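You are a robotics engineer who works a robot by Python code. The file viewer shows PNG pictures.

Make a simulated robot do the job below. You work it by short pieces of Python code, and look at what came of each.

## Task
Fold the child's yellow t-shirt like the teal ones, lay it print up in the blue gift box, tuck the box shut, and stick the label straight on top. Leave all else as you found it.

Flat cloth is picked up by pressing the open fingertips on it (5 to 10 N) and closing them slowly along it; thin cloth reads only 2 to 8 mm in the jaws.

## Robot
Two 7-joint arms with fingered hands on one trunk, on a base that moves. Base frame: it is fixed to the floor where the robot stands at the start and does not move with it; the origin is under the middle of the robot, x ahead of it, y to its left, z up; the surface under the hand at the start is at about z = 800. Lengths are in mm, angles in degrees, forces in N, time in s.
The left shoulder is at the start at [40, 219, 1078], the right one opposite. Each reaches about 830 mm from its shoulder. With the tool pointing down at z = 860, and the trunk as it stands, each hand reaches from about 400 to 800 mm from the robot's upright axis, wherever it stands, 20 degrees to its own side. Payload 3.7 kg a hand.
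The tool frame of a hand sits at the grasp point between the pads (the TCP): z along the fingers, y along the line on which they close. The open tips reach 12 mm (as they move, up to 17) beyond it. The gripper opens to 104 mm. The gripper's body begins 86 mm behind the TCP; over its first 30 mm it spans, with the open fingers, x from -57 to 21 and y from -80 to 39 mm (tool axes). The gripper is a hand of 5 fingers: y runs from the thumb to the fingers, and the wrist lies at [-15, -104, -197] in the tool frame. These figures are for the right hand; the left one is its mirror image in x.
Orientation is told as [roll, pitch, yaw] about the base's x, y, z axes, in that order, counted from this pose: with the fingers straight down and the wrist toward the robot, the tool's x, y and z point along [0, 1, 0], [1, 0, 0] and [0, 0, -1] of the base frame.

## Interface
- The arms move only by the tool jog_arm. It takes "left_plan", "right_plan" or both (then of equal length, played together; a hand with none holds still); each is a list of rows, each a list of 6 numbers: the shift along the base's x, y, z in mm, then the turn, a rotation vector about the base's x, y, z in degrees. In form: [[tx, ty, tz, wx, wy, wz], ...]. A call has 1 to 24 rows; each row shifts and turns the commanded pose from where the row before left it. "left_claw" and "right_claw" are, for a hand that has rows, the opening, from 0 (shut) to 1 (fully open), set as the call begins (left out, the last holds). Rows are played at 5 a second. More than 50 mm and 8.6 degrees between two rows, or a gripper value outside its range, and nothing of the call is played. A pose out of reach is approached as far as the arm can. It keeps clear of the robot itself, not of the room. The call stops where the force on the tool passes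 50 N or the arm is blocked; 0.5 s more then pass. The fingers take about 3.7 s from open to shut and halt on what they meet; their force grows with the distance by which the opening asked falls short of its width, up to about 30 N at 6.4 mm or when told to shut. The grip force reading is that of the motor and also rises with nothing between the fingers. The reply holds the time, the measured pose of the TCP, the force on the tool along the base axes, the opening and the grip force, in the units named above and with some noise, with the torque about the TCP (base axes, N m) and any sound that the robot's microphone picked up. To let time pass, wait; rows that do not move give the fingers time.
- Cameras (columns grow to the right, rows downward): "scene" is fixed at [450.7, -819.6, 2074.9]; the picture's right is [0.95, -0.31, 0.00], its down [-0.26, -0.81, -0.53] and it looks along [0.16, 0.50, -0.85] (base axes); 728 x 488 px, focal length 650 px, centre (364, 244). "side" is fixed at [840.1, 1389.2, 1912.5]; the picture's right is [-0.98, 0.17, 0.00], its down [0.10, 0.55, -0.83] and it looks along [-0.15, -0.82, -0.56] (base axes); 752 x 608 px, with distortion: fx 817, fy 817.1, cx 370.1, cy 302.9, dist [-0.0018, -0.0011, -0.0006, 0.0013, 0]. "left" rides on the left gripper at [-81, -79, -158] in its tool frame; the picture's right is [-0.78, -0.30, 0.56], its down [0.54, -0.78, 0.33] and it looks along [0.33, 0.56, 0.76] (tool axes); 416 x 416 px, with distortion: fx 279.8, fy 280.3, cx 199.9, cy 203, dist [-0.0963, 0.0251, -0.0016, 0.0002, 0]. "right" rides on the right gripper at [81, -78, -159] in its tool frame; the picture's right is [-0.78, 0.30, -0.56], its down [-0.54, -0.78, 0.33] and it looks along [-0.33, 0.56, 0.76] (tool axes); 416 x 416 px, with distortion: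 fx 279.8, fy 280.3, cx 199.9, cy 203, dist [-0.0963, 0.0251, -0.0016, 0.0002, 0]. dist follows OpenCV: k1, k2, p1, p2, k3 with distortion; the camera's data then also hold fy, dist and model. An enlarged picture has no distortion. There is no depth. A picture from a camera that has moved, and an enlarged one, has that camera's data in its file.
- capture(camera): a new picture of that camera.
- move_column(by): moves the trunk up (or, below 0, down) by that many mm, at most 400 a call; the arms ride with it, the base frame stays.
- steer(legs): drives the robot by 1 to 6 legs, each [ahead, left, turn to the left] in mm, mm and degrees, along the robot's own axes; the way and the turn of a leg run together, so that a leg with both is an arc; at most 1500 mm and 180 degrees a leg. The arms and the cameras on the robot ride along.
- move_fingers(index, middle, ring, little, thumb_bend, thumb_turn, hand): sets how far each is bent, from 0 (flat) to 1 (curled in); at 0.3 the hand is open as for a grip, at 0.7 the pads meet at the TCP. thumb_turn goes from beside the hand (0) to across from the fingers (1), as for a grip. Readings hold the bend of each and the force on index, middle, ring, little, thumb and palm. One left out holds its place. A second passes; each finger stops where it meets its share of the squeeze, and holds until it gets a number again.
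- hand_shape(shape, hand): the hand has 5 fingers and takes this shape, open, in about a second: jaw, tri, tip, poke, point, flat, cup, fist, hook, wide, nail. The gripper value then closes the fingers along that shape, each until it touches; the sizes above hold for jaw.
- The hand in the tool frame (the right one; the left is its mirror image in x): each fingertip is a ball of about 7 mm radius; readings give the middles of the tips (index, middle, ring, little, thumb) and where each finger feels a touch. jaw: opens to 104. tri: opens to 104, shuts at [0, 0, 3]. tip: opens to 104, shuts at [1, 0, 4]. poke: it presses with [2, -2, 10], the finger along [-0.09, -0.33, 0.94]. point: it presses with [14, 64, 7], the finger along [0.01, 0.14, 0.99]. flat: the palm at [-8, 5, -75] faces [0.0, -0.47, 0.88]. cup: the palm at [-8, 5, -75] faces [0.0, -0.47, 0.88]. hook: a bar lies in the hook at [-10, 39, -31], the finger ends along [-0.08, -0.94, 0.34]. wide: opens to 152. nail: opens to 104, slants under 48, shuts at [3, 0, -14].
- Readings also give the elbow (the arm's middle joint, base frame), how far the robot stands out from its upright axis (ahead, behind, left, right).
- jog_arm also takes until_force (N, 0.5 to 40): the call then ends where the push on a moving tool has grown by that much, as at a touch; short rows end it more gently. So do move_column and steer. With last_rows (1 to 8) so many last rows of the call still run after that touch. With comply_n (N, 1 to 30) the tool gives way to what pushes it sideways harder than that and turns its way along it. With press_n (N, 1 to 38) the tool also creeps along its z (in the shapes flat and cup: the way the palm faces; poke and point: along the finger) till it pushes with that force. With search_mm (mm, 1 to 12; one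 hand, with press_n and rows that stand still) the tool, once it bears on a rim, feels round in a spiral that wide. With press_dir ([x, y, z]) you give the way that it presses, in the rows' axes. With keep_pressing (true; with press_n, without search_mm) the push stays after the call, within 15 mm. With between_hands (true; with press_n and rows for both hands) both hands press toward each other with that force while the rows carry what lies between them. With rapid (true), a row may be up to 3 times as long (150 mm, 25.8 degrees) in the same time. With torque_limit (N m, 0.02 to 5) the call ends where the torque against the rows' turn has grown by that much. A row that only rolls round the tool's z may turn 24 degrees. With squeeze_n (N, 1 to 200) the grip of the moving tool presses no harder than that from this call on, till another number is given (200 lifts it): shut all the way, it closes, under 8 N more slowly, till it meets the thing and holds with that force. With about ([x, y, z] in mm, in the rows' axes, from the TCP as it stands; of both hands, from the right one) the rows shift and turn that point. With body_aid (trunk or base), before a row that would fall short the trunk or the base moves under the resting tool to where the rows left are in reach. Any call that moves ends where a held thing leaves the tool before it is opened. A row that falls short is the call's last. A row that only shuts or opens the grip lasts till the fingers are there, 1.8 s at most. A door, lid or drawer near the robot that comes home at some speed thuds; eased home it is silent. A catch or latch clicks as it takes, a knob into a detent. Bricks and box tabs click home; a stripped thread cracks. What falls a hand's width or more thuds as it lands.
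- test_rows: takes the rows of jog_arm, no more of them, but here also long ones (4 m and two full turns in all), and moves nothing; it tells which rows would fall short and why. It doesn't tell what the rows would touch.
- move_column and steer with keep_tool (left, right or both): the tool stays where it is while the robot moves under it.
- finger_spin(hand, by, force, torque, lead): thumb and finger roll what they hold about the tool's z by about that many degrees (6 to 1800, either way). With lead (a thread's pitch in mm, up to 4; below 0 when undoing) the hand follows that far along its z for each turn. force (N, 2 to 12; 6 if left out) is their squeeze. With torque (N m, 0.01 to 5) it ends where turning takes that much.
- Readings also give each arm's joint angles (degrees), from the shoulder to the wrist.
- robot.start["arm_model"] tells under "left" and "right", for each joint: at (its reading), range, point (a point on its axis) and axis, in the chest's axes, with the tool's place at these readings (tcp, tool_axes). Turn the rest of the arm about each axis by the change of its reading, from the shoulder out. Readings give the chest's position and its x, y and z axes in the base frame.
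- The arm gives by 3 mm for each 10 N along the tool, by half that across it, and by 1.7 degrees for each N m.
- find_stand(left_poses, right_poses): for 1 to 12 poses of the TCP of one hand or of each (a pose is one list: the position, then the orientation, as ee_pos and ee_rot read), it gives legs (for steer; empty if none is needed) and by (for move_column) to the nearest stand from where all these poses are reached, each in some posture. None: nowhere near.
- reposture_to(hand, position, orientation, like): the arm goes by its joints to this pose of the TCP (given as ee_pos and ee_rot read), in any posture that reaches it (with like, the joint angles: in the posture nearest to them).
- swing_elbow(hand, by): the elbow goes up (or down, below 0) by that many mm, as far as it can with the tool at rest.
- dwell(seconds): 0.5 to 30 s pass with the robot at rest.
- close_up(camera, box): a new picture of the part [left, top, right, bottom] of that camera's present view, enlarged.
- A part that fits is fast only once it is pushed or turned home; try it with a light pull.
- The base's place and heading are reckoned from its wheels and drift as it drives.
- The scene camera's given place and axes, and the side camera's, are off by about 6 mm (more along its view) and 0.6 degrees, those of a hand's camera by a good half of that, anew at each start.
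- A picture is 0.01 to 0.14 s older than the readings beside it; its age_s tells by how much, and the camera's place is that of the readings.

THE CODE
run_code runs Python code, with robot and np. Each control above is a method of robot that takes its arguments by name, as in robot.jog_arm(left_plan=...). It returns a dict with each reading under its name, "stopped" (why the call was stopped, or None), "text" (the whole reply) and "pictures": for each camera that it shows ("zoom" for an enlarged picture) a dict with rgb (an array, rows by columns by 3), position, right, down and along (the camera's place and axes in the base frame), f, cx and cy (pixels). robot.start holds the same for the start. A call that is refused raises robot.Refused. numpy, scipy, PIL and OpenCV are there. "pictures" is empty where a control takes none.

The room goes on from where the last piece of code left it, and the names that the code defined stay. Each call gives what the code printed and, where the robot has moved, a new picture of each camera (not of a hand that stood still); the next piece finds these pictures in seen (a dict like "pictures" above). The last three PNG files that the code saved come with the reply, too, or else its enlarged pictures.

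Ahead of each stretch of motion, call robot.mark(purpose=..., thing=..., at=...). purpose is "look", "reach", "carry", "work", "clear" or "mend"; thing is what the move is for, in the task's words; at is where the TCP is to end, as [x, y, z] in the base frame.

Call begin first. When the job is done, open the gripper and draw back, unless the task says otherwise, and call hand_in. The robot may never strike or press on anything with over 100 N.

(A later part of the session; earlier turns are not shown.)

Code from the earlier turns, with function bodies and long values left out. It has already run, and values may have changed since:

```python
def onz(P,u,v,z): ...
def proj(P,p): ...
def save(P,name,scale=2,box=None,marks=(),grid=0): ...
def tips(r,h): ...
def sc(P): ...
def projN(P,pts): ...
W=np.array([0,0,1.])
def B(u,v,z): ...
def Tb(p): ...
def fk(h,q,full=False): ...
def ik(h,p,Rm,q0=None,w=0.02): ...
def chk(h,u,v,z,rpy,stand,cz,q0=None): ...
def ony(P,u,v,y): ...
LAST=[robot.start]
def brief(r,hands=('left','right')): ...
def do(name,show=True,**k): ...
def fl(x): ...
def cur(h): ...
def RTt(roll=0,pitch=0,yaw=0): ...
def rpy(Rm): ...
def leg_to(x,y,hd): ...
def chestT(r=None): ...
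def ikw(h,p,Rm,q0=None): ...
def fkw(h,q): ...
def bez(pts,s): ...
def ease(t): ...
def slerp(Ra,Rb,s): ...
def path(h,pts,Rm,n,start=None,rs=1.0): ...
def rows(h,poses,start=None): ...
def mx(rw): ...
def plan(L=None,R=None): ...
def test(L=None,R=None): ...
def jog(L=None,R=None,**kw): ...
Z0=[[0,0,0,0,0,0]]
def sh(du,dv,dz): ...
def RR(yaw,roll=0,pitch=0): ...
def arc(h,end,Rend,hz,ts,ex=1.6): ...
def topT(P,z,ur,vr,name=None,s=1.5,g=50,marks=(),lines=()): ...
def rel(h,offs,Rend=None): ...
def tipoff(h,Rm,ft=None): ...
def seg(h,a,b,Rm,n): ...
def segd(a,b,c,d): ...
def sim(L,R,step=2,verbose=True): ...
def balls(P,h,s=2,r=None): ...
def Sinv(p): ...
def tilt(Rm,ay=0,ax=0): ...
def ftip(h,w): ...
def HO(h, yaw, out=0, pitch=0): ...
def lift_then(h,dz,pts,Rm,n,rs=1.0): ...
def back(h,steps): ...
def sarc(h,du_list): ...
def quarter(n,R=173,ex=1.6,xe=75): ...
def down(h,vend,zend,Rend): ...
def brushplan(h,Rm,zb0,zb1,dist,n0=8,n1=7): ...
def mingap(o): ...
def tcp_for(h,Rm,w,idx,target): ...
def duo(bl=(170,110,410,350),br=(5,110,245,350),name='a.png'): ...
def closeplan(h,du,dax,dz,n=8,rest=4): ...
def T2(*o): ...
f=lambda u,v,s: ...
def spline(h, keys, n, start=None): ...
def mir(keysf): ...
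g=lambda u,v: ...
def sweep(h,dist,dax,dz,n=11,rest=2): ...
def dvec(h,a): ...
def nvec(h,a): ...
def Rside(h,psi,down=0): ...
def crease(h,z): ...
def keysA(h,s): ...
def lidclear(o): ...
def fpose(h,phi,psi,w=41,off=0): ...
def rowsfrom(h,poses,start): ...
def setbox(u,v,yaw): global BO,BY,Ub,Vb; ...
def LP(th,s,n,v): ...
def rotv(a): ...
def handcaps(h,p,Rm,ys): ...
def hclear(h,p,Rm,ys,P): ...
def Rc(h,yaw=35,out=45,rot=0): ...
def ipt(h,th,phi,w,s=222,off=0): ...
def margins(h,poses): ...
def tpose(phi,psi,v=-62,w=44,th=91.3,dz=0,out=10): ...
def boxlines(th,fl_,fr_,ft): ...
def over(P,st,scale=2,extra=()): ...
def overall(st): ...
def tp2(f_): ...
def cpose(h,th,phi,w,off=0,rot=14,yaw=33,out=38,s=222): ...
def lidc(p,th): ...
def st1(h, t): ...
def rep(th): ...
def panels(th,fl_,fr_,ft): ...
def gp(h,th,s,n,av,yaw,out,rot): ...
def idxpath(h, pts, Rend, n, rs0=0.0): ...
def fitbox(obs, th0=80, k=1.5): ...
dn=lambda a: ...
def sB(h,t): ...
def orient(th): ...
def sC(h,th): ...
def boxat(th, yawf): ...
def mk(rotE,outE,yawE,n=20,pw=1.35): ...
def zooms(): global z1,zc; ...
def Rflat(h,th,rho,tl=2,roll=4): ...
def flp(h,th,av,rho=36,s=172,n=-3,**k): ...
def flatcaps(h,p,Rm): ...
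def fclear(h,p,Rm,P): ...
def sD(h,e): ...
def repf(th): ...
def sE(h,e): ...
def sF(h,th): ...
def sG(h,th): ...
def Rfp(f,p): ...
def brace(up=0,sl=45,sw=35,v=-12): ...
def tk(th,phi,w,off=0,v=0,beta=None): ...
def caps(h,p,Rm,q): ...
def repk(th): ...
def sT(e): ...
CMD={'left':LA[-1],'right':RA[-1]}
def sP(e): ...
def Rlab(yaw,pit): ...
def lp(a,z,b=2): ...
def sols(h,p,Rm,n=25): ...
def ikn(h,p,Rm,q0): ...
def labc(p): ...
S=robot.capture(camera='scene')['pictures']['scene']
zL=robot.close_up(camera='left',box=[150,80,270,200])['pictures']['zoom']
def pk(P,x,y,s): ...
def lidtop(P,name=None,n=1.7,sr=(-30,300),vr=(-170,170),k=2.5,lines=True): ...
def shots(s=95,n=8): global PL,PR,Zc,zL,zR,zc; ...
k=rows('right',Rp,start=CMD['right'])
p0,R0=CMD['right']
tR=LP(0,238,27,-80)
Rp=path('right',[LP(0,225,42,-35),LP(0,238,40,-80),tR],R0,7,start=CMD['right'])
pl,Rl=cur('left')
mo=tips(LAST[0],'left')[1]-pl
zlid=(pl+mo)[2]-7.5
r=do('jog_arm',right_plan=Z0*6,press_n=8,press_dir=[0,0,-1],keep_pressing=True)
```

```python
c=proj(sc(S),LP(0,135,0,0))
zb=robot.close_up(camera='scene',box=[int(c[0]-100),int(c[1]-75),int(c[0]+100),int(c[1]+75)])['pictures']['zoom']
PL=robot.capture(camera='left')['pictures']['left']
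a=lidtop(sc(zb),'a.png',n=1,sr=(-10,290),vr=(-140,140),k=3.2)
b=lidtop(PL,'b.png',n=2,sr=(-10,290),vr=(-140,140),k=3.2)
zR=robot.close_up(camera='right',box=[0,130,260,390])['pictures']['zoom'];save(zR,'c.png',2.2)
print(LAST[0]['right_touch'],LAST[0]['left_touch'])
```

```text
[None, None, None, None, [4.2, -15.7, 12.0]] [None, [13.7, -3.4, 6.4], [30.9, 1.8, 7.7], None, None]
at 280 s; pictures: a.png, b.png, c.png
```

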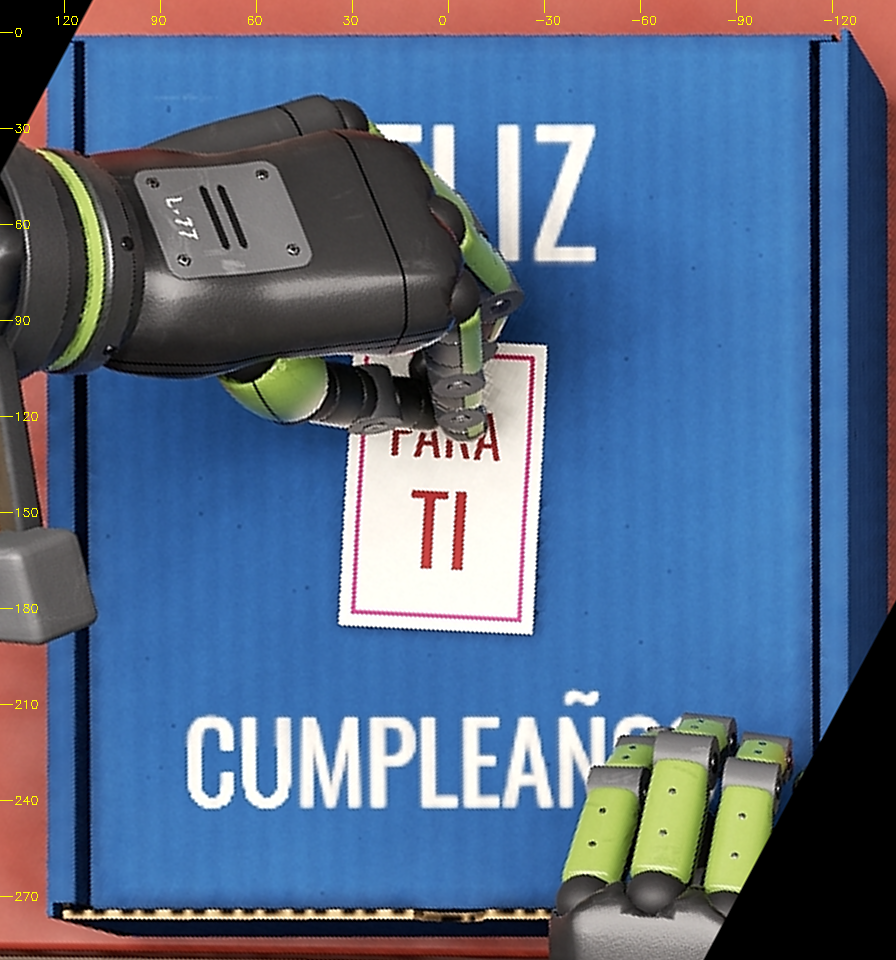

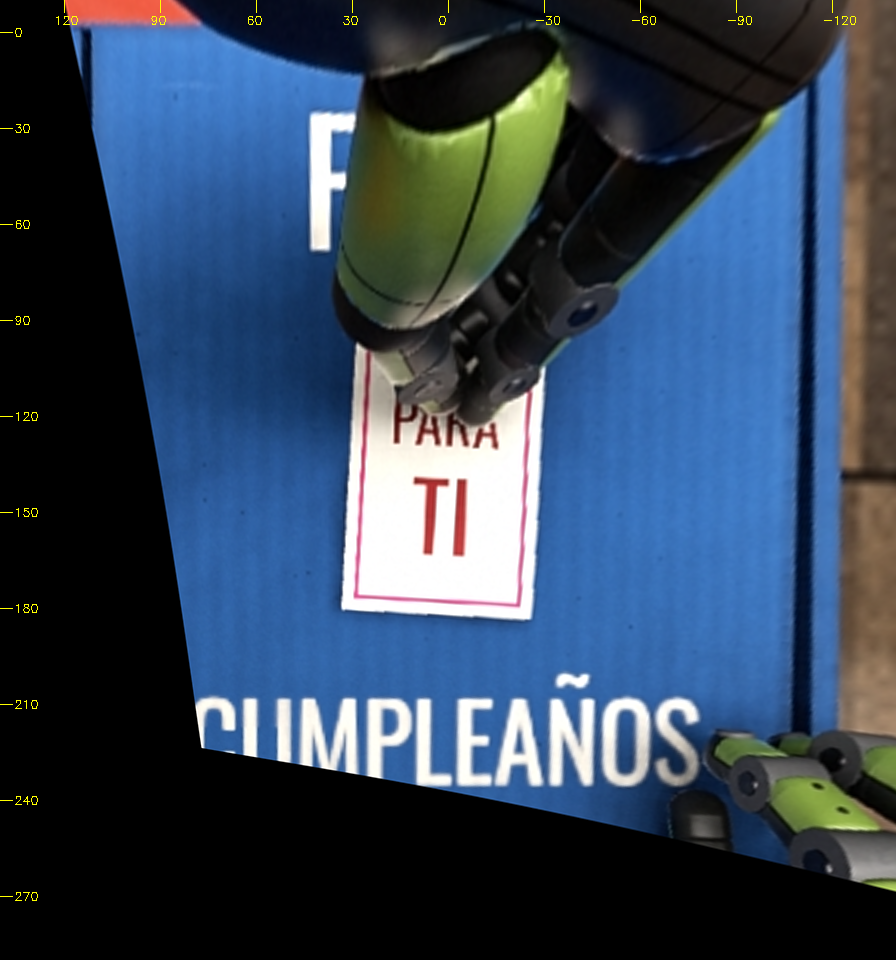

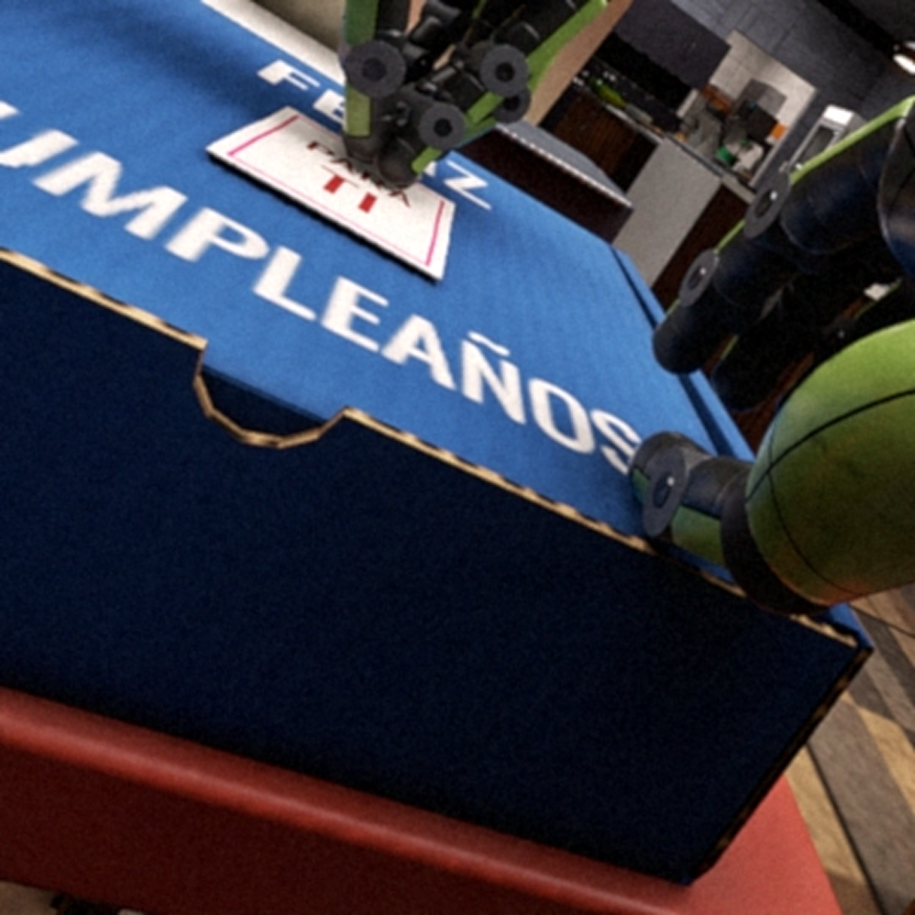

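```python
pl,Rl=cur('left');mo=tips(LAST[0],'left')[1]-pl;print(lidc(pl,0),lidc(pl+mo,0))
tg=LP(0,173,15,6)-mo
robot.mark(purpose='mend',thing='straighten the label',at=fl(tg))
Lp=path('left',[pl+W*16,tg+W*10,tg],Rl,6)
r=jog(Lp,None);CMD['left']=Lp[-1]
print(lidc(tips(r,'left')[1],0))
def look2(n=0):
    global zb,PL,zR
    c=proj(sc(S),LP(0,140,0,0))
    zb=robot.close_up(camera='scene',box=[int(c[0]-70),int(c[1]-52),int(c[0]+70),int(c[1]+52)])['pictures']['zoom']
    PL=robot.capture(camera='left')['pictures']['left'];PR=robot.capture(camera='right')['pictures']['right']
    lidtop(sc(zb),'a.png',n=n,sr=(50,250),vr=(-90,90),k=5)
    lidtop(PL,'b.png',n=n+1,sr=(50,250),vr=(-90,90),k=5)
    c=proj(PR,LP(0,145,5,0));x=int(np.clip(c[0],55,361));y=int(np.clip(c[1],55,361))
    zR=robot.close_up(camera='right',box=[x-55,y-55,x+55,y+55])['pictures']['zoom'];save(zR,'c.png',2.2)
look2()
```

```text
[112.7   12.4   -2.34] [102.53   8.99   2.85]
t 282.9 stopped None
  left T [  43.21 -709.21  882.9 ] rpy [ -6.    -0.1  -65.06] F [ 0.15 -0.33 -0.5 ] w 0.0 g 3.4 ff [0.1, 0.1, 0.0, 0.0, 0.0, 0.1] q [  90.   26. -115.   94.   95.  -28.    0.]
  right T [  -8.83 -792.66  883.7 ] rpy [  3.3  -49.5   -4.36] F [ 1.25 -0.42  9.7 ] w 18.0 g 0.0 ff [0.0, 0.0, 0.1, 0.0, 9.8, 0.1] q [  38.   35. -101.  120.  -54.  -97.  102.]
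  > left joints allow a turn about the tool's z of: [0.0, 0.0]
[173.18  10.52   5.19]
at 283 s; pictures: scene, left, side, a.png, b.png, c.png
```

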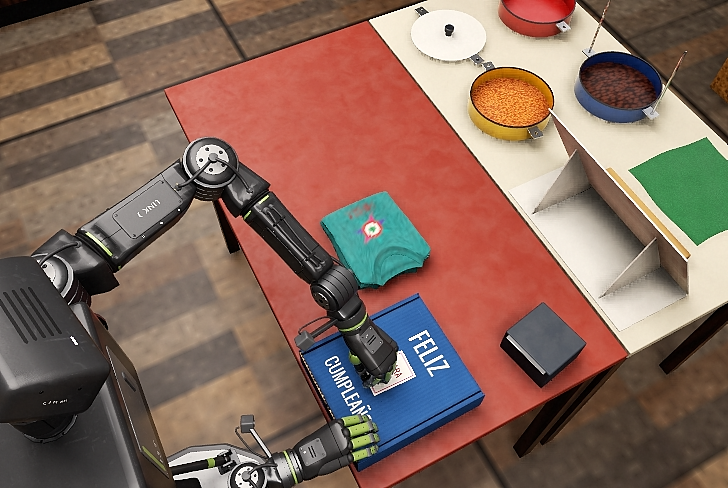

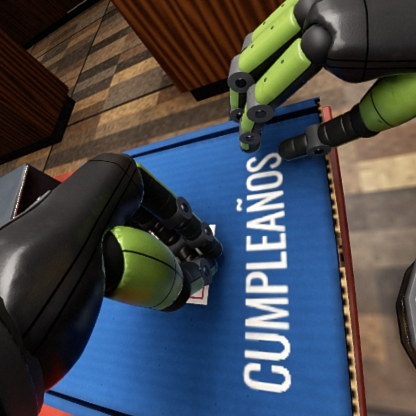

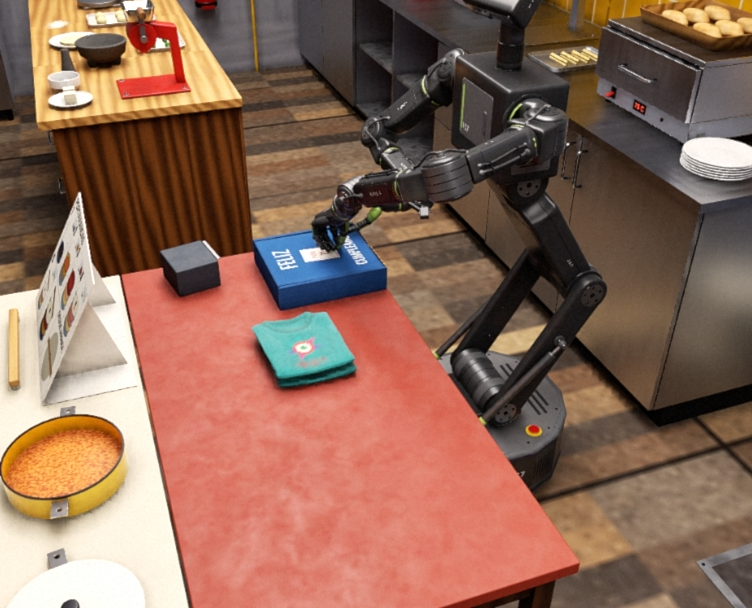

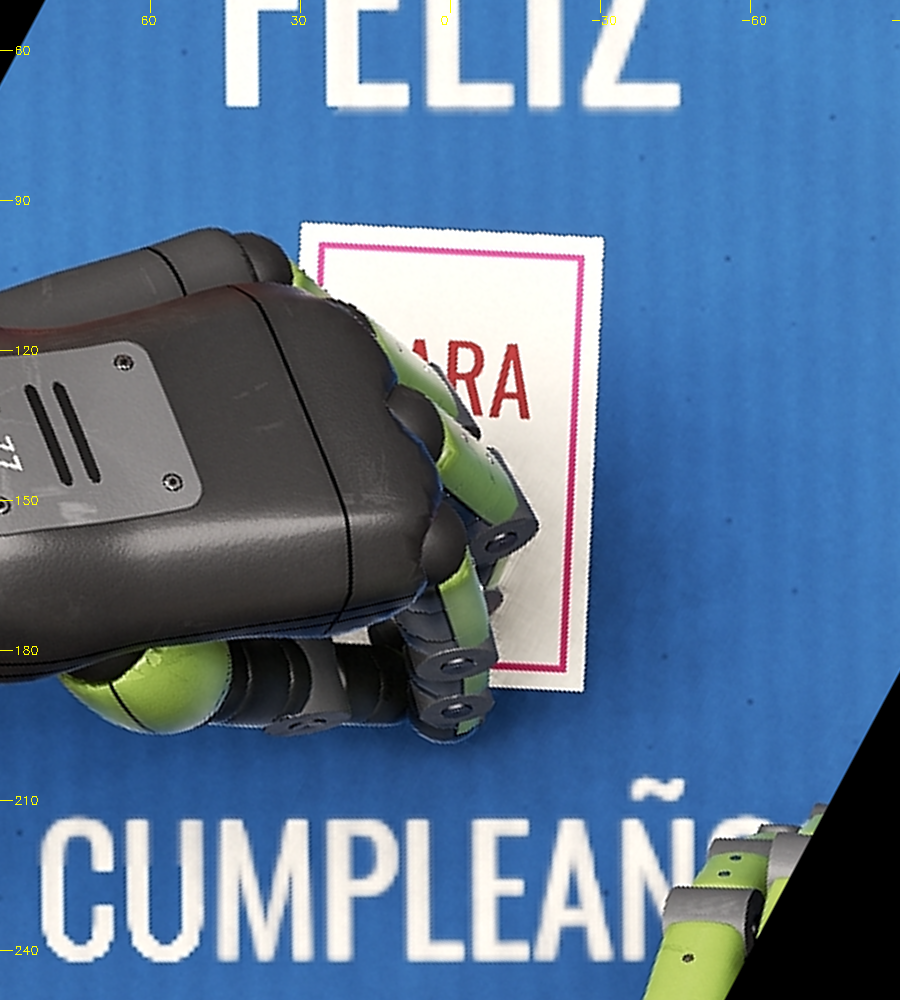

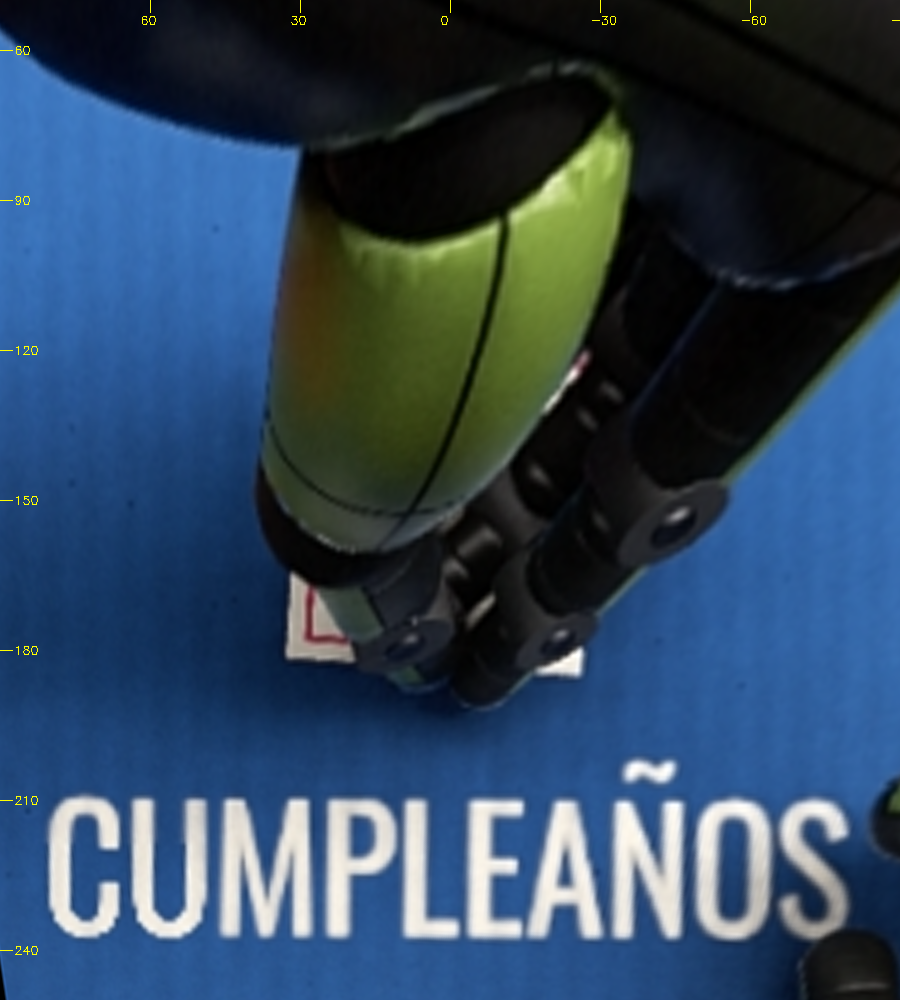

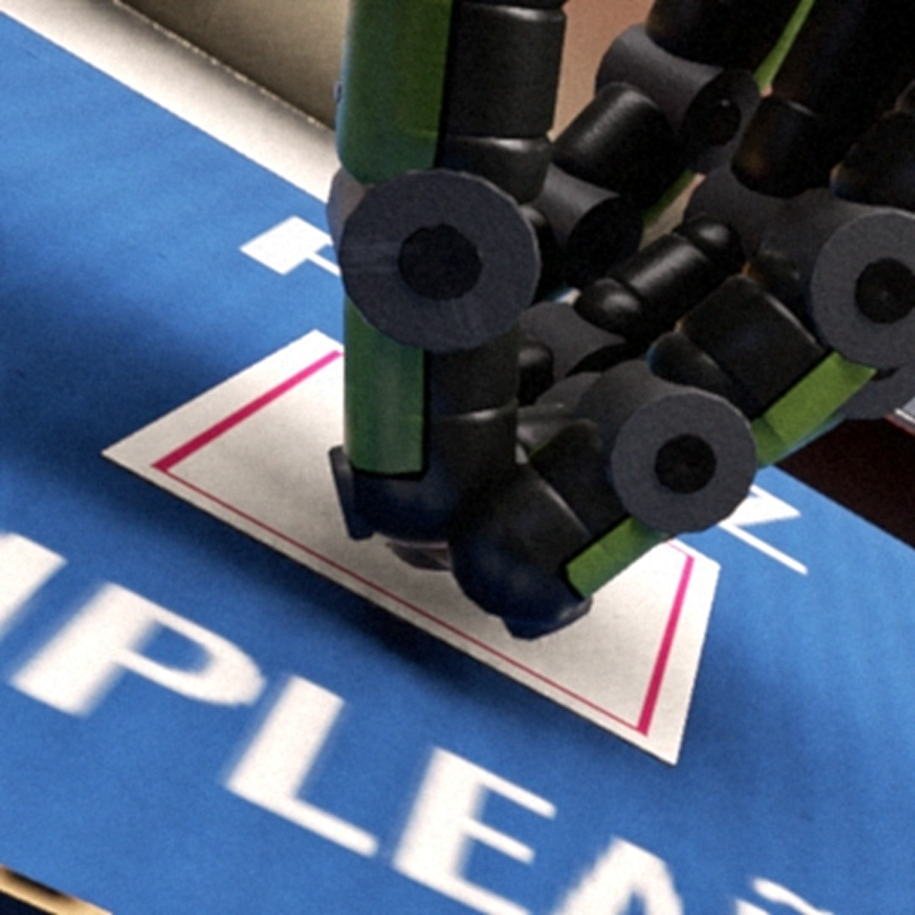

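```python
def ff(r,h='left'): return np.array(r[h+'_finger forces'])
for i in range(4):
    r=do('jog_arm',left_plan=[[0,0,-1.0 if i else -1.5,0,0,0]])
    print(lidc(tips(r,'left')[1],0),r['left_touch'])
    if ff(r)[:3].sum()>0.6:break
look2()
```

```text
t 283.6 stopped None
  left T [  43.32 -709.12  880.5 ] rpy [ -6.    -0.1  -65.16] F [-0.17 -0.38 -0.3 ] w 0.0 g 3.1 ff [0.1, 0.0, 0.0, 0.0, 0.1, 0.0] q [  90.   26. -115.   94.   95.  -28.    0.]
  right T [  -8.57 -792.9   884.5 ] rpy [  3.3  -49.5   -4.36] F [ 2.17 -0.37  8.5 ] w 18.3 g 0.2 ff [0.1, 0.0, 0.1, 0.0, 8.7, 0.0] q [  38.   35. -101.  121.  -54.  -97.  102.]
  > left joints allow a turn about the tool's z of: [0.0, 0.0]
Traceback (most recent call last):
  File "code183", line 4, in <module>
    print(lidc(tips(r,'left')[1],0),r['left_touch'])
                                    ~^^^^^^^^^^^^^^
KeyError: 'left_touch'
at 284 s; pictures: scene, side
```

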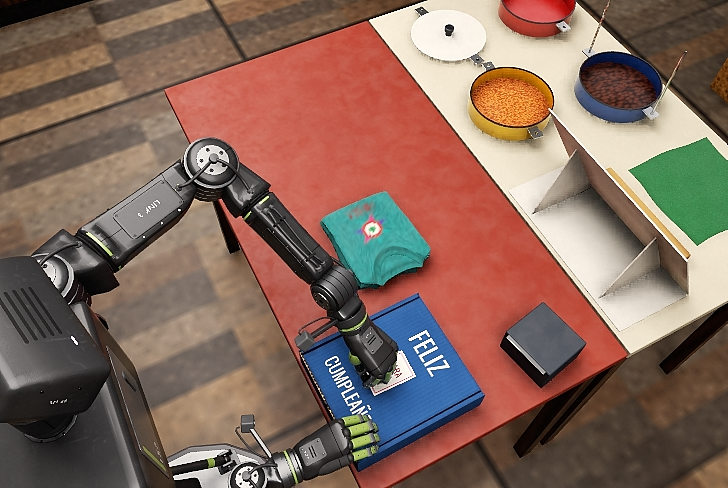

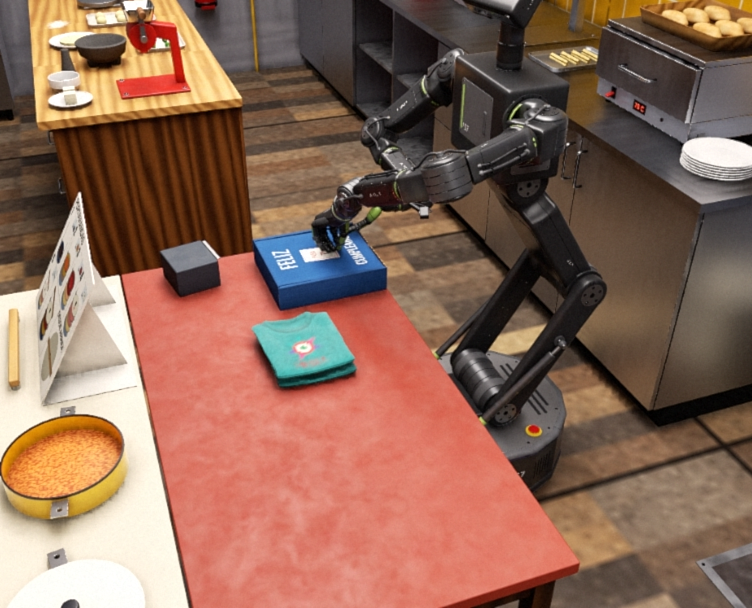

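```python
for i in range(4):
    r=do('jog_arm',left_plan=[[0,0,-1.2,0,0,0]])
    print(lidc(tips(r,'left')[1],0),r.get('left_touch'))
    if ff(r)[:3].sum()>0.6:break
look2()
```

```text
t 284.3 stopped None
  left T [  43.29 -709.93  879.8 ] rpy [ -6.1   -0.1  -65.16] F [-0.13 -0.18 -0.4 ] w 0.0 g 3.2 ff [0.1, 0.0, 0.1, 0.1, 0.0, 0.0] q [  90.   26. -115.   94.   94.  -27.    0.]
  right T [  -8.65 -792.79  884.4 ] rpy [  3.3  -49.5   -4.36] F [2.33 0.01 8.6 ] w 18.3 g 0.1 ff [0.0, 0.0, 0.0, 0.0, 8.6, 0.0] q [  38.   35. -101.  121.  -54.  -97.  102.]
  > left joints allow a turn about the tool's z of: [0.0, 0.0]
[173.12   7.4    4.45] None
t 285.1 stopped None
  left T [  43.24 -709.62  879.6 ] rpy [ -6.    -0.2  -65.16] F [ 0.1  -0.63  1.  ] w 0.0 g 2.6 ff [0.0, 2.5, 0.0, 0.0, 0.1, 0.0] q [  90.   26. -115.   94.   95.  -27.    0.]
  right T [  -9.7  -792.41  884.7 ] rpy [  3.4  -49.5   -4.36] F [0.63 0.1  9.5 ] w 13.5 g 0.2 ff [0.0, 0.0, 0.1, 0.0, 9.6, 0.0] q [  38.   35. -101.  121.  -54.  -97.  102.]
  > left joints allow a turn about the tool's z of: [0.0, 0.0]
[173.15   7.23   4.75] [None, [12.1, -1.1, 8.2], None, None, None]
at 285 s; pictures: scene, right, side, a.png, b.png, c.png
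```

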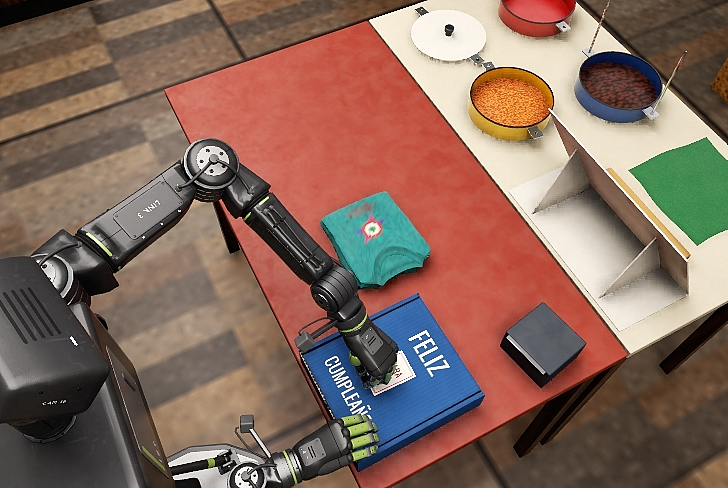

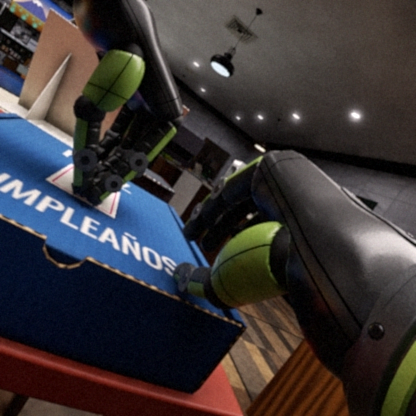

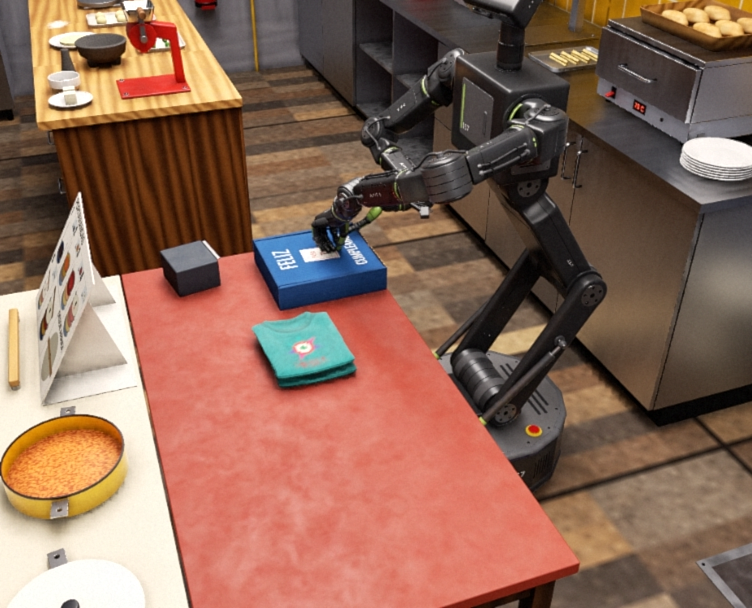

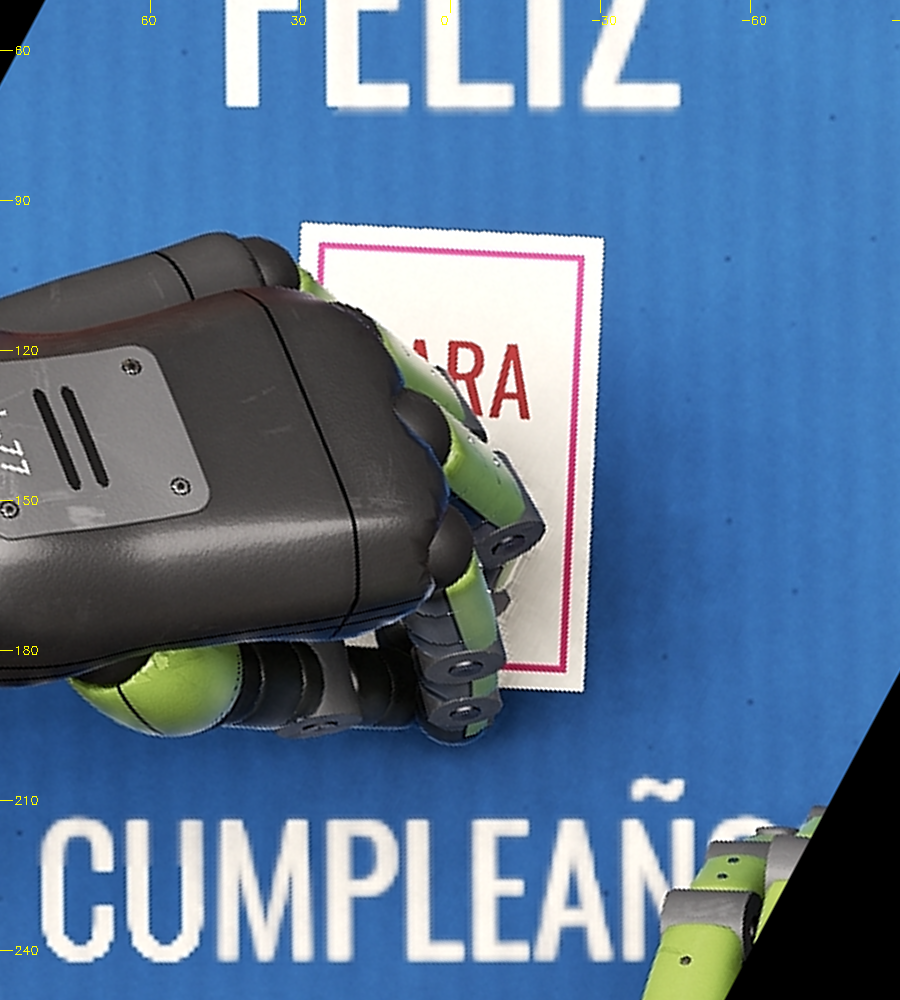

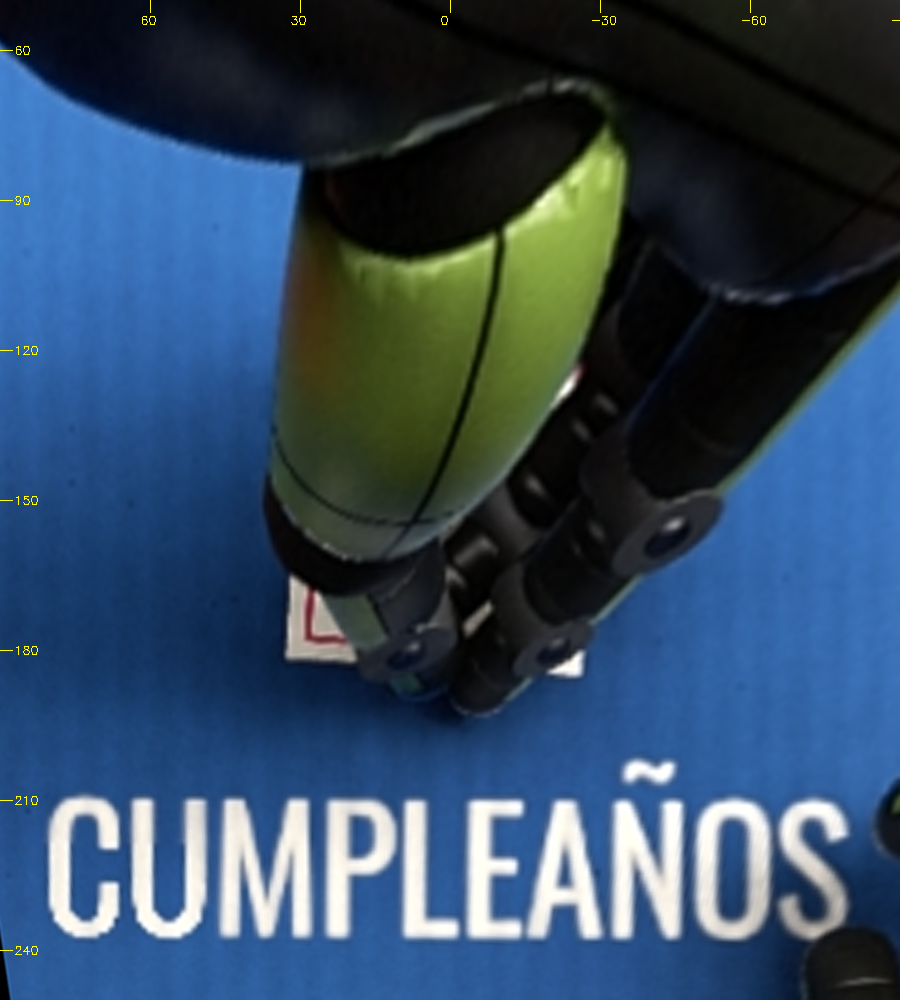

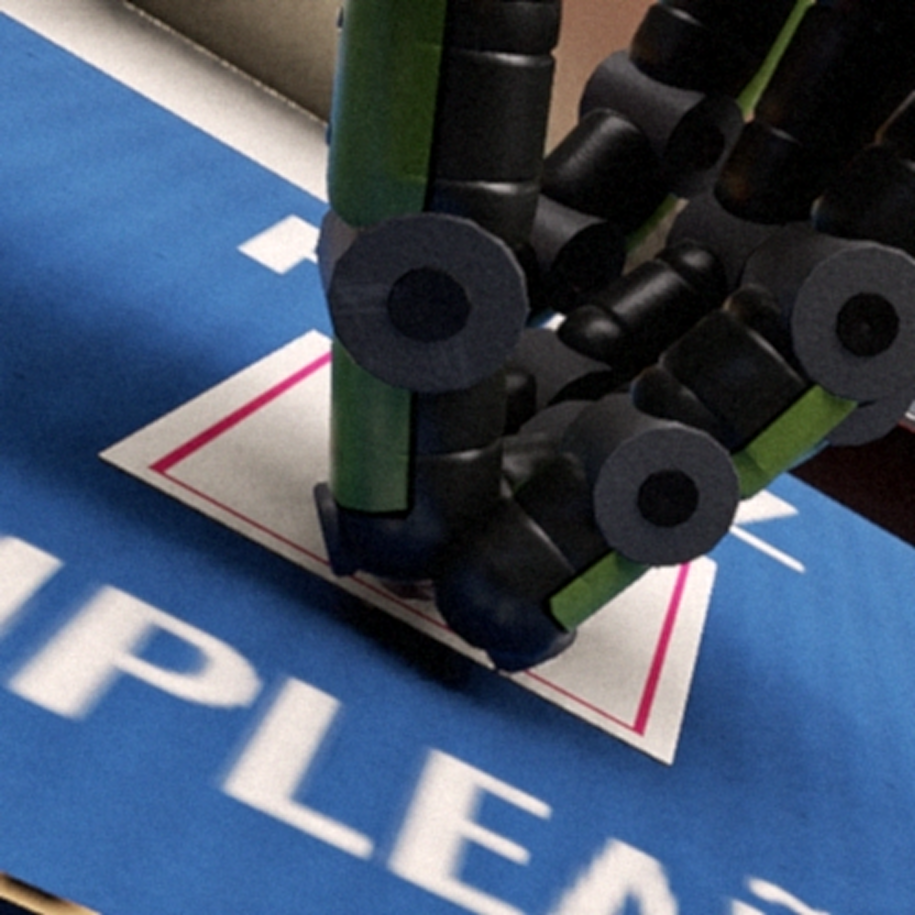

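```python
d=-Vb*2.5+W*0.15
r=do('jog_arm',left_plan=[fl(d)+[0,0,0]]*2+Z0)
print(lidc(tips(r,'left')[1],0),r.get('left_touch'))
look2()
```

```text
t 286.2 stopped None
  left T [  43.99 -714.72  879.3 ] rpy [ -6.    -0.1  -65.16] F [-0.33  0.46  0.4 ] w 0.0 g 3.1 ff [0.0, 0.0, 0.0, 0.0, 0.1, 0.0] q [  90.   25. -115.   93.   94.  -27.    1.]
  right T [  -8.22 -792.05  884.4 ] rpy [  3.2  -49.4   -4.36] F [ 2.05 -0.45  7.8 ] w 19.5 g 0.1 ff [0.1, 0.0, 0.0, 0.0, 7.5, 0.0] q [  38.   35. -101.  121.  -54.  -97.  102.]
  > left joints allow a turn about the tool's z of: [0.0, 0.0]
[173.1    6.94   0.58] None
at 286 s; pictures: scene, right, left, side, a.png, b.png, c.png
```

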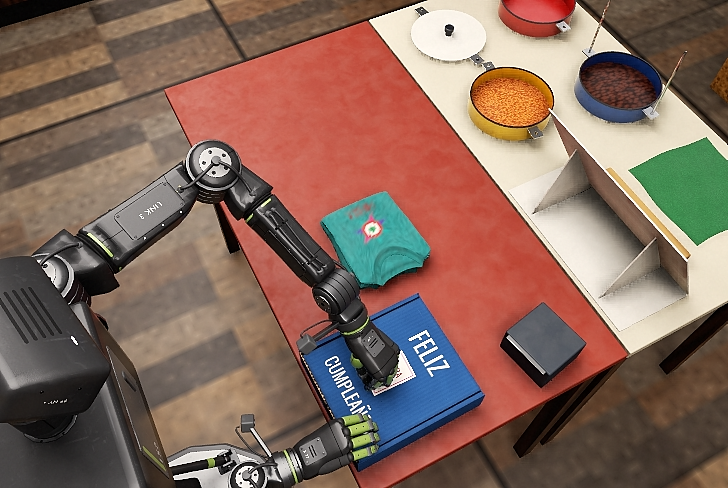

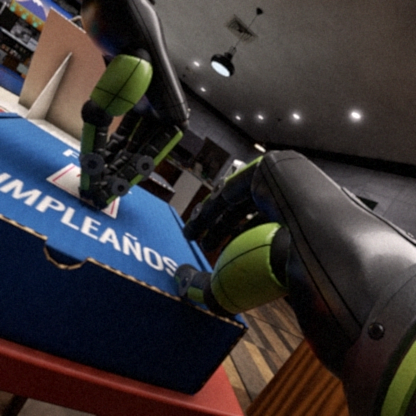

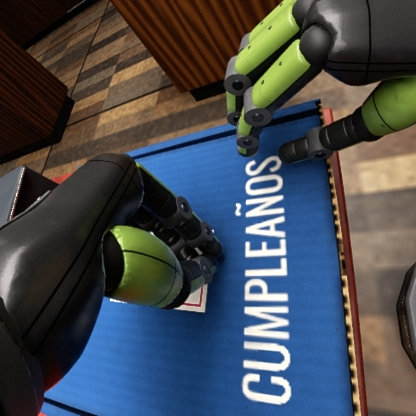

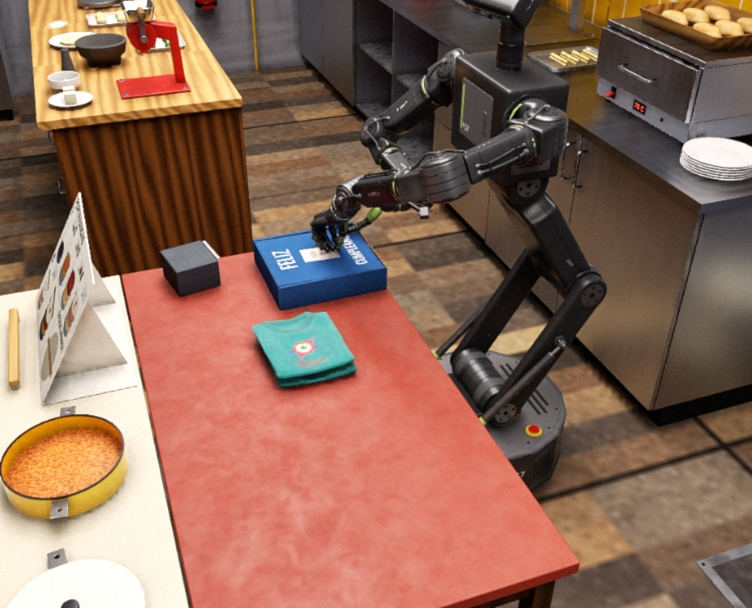

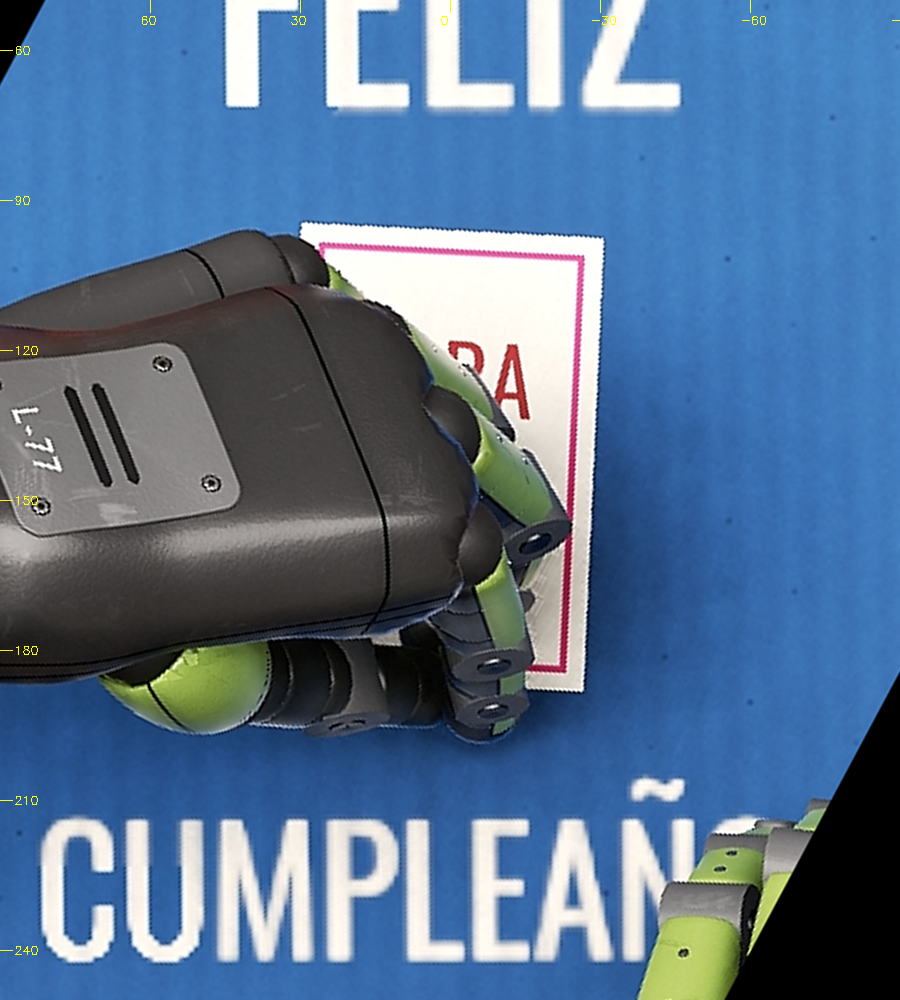

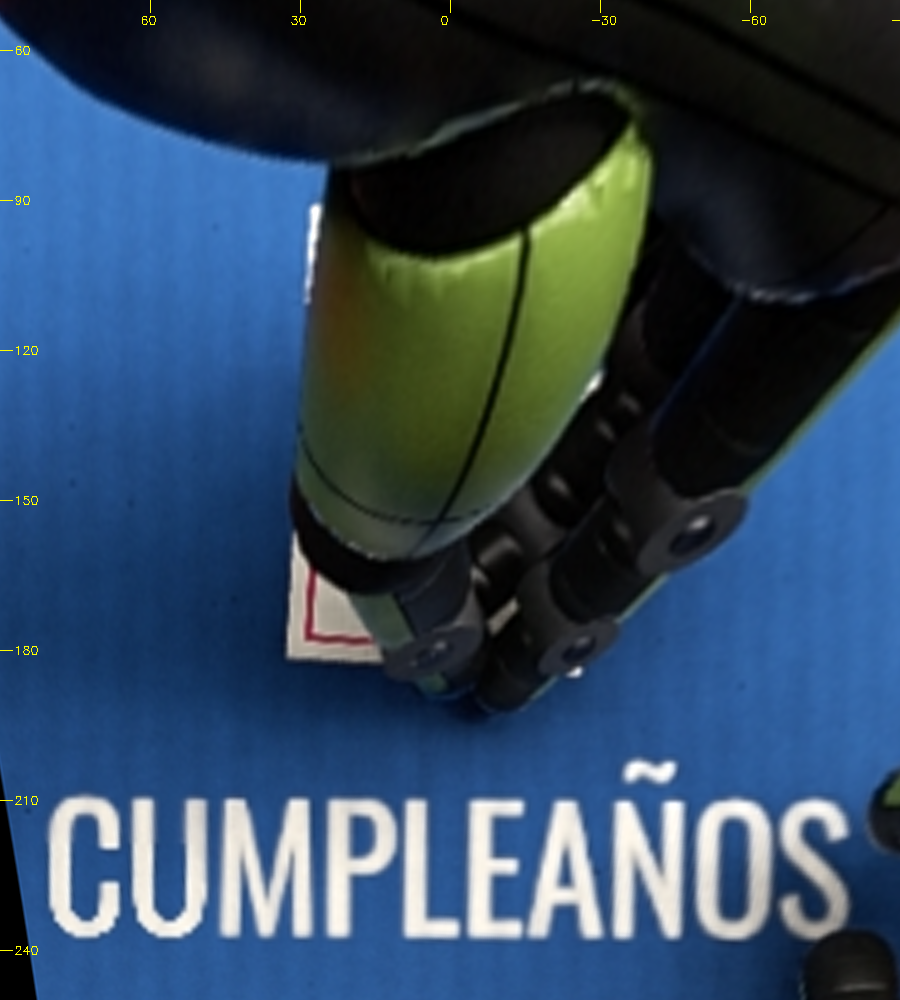

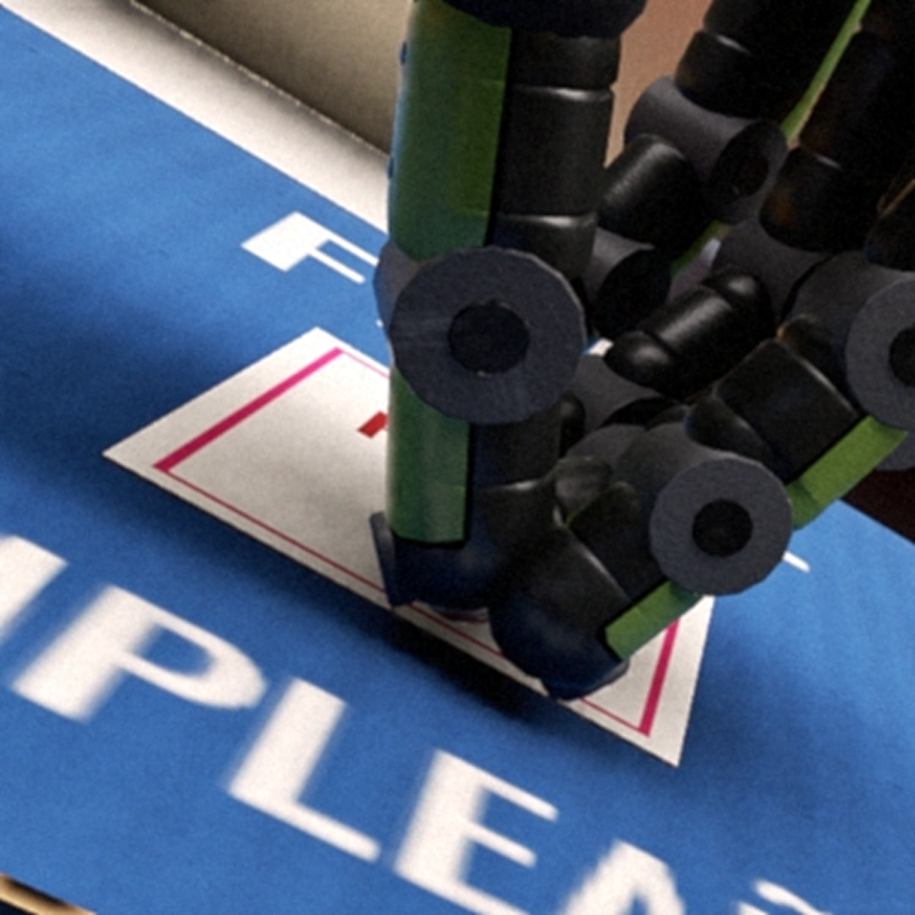

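```python
robot.mark(purpose='work',thing='rub the label down on the lid',at=fl(LP(0,130,12,-3)))
r=do('jog_arm',left_plan=Z0*2,press_n=4.5,press_dir=[0,0,-1],keep_pressing=True)
print(lidc(tips(r,'left')[1],0),r.get('left_touch'))
wp=[(173.1,0.6),(177.5,-20),(100.5,-24),(98.5,22),(175.5,26),(176.5,3.5),(118,0.5)]
ns=[2,6,4,6,2,4];rw=[]
for (a,b),n in zip(zip(wp[:-1],wp[1:]),ns):
    d=(np.array(b)-np.array(a))/n
    rw+= [fl(-Ub*d[0]+Vb*d[1]-W*0.022*d[0])+[0,0,0]]*n
print(len(rw),robot.test_rows(left_plan=rw)['text'][:60])
```

```text
t 286.9 stopped None
  left T [  44.32 -715.79  878.4 ] rpy [ -5.9   -0.3  -65.16] F [-0.71 -0.59  4.1 ] w 0.0 g 3.4 ff [0.0, 6.5, 0.1, 0.0, 0.0, 0.0] q [  89.   25. -115.   93.   94.  -27.    1.]
  right T [  -8.41 -792.53  884.4 ] rpy [  3.2  -49.5   -4.36] F [ 2.38 -0.91  7.2 ] w 19.5 g 0.0 ff [0.0, 0.0, 0.1, 0.0, 7.2, 0.0] q [  38.   35. -101.  120.  -54.  -97.  102.]
  > left joints allow a turn about the tool's z of: [0.0, 0.0]
[172.93   6.77  -0.24] [None, [13.5, -2.5, 8.0], None, None, None]
24 every row is in reach
left fingertips at the last pose, as n
at 287 s; pictures: scene, side
```

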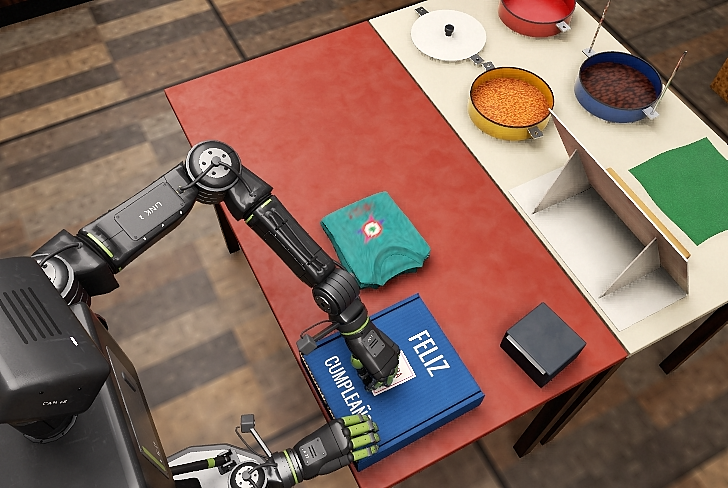

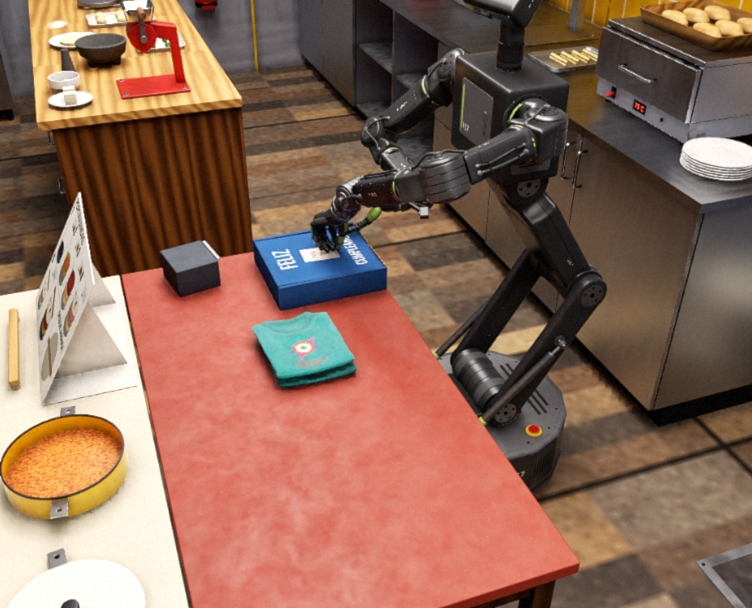

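```python
r=do('jog_arm',left_plan=rw[:12],press_n=4.5,press_dir=[0,0,-1],keep_pressing=True)
print(lidc(tips(r,'left')[1],0),r.get('left_touch'))
look2()
```

```text
t 289.7 stopped None
  left T [ 118.03 -693.34  880.1 ] rpy [ -5.9   -0.4  -65.06] F [ 0.09 -1.84  4.3 ] w 0.0 g 3.3 ff [0.0, 6.0, 0.0, 0.0, 0.1, 0.0] q [  81.   23. -102.   74.  107.  -39.  -24.]
  right T [  -9.19 -792.39  883.8 ] rpy [  3.2  -49.4   -4.36] F [ 0.94 -0.46  7.8 ] w 18.3 g 0.0 ff [0.0, 0.1, 0.1, 0.0, 7.8, 0.0] q [  38.   35. -101.  120.  -54.  -97.  102.]
  > left joints allow a turn about the tool's z of: [50.0, -10.0]
[98.88  8.47 21.05] [None, [14.2, -1.6, 9.3], None, None, None]
at 290 s; pictures: scene, left, side, a.png, b.png, c.png
```

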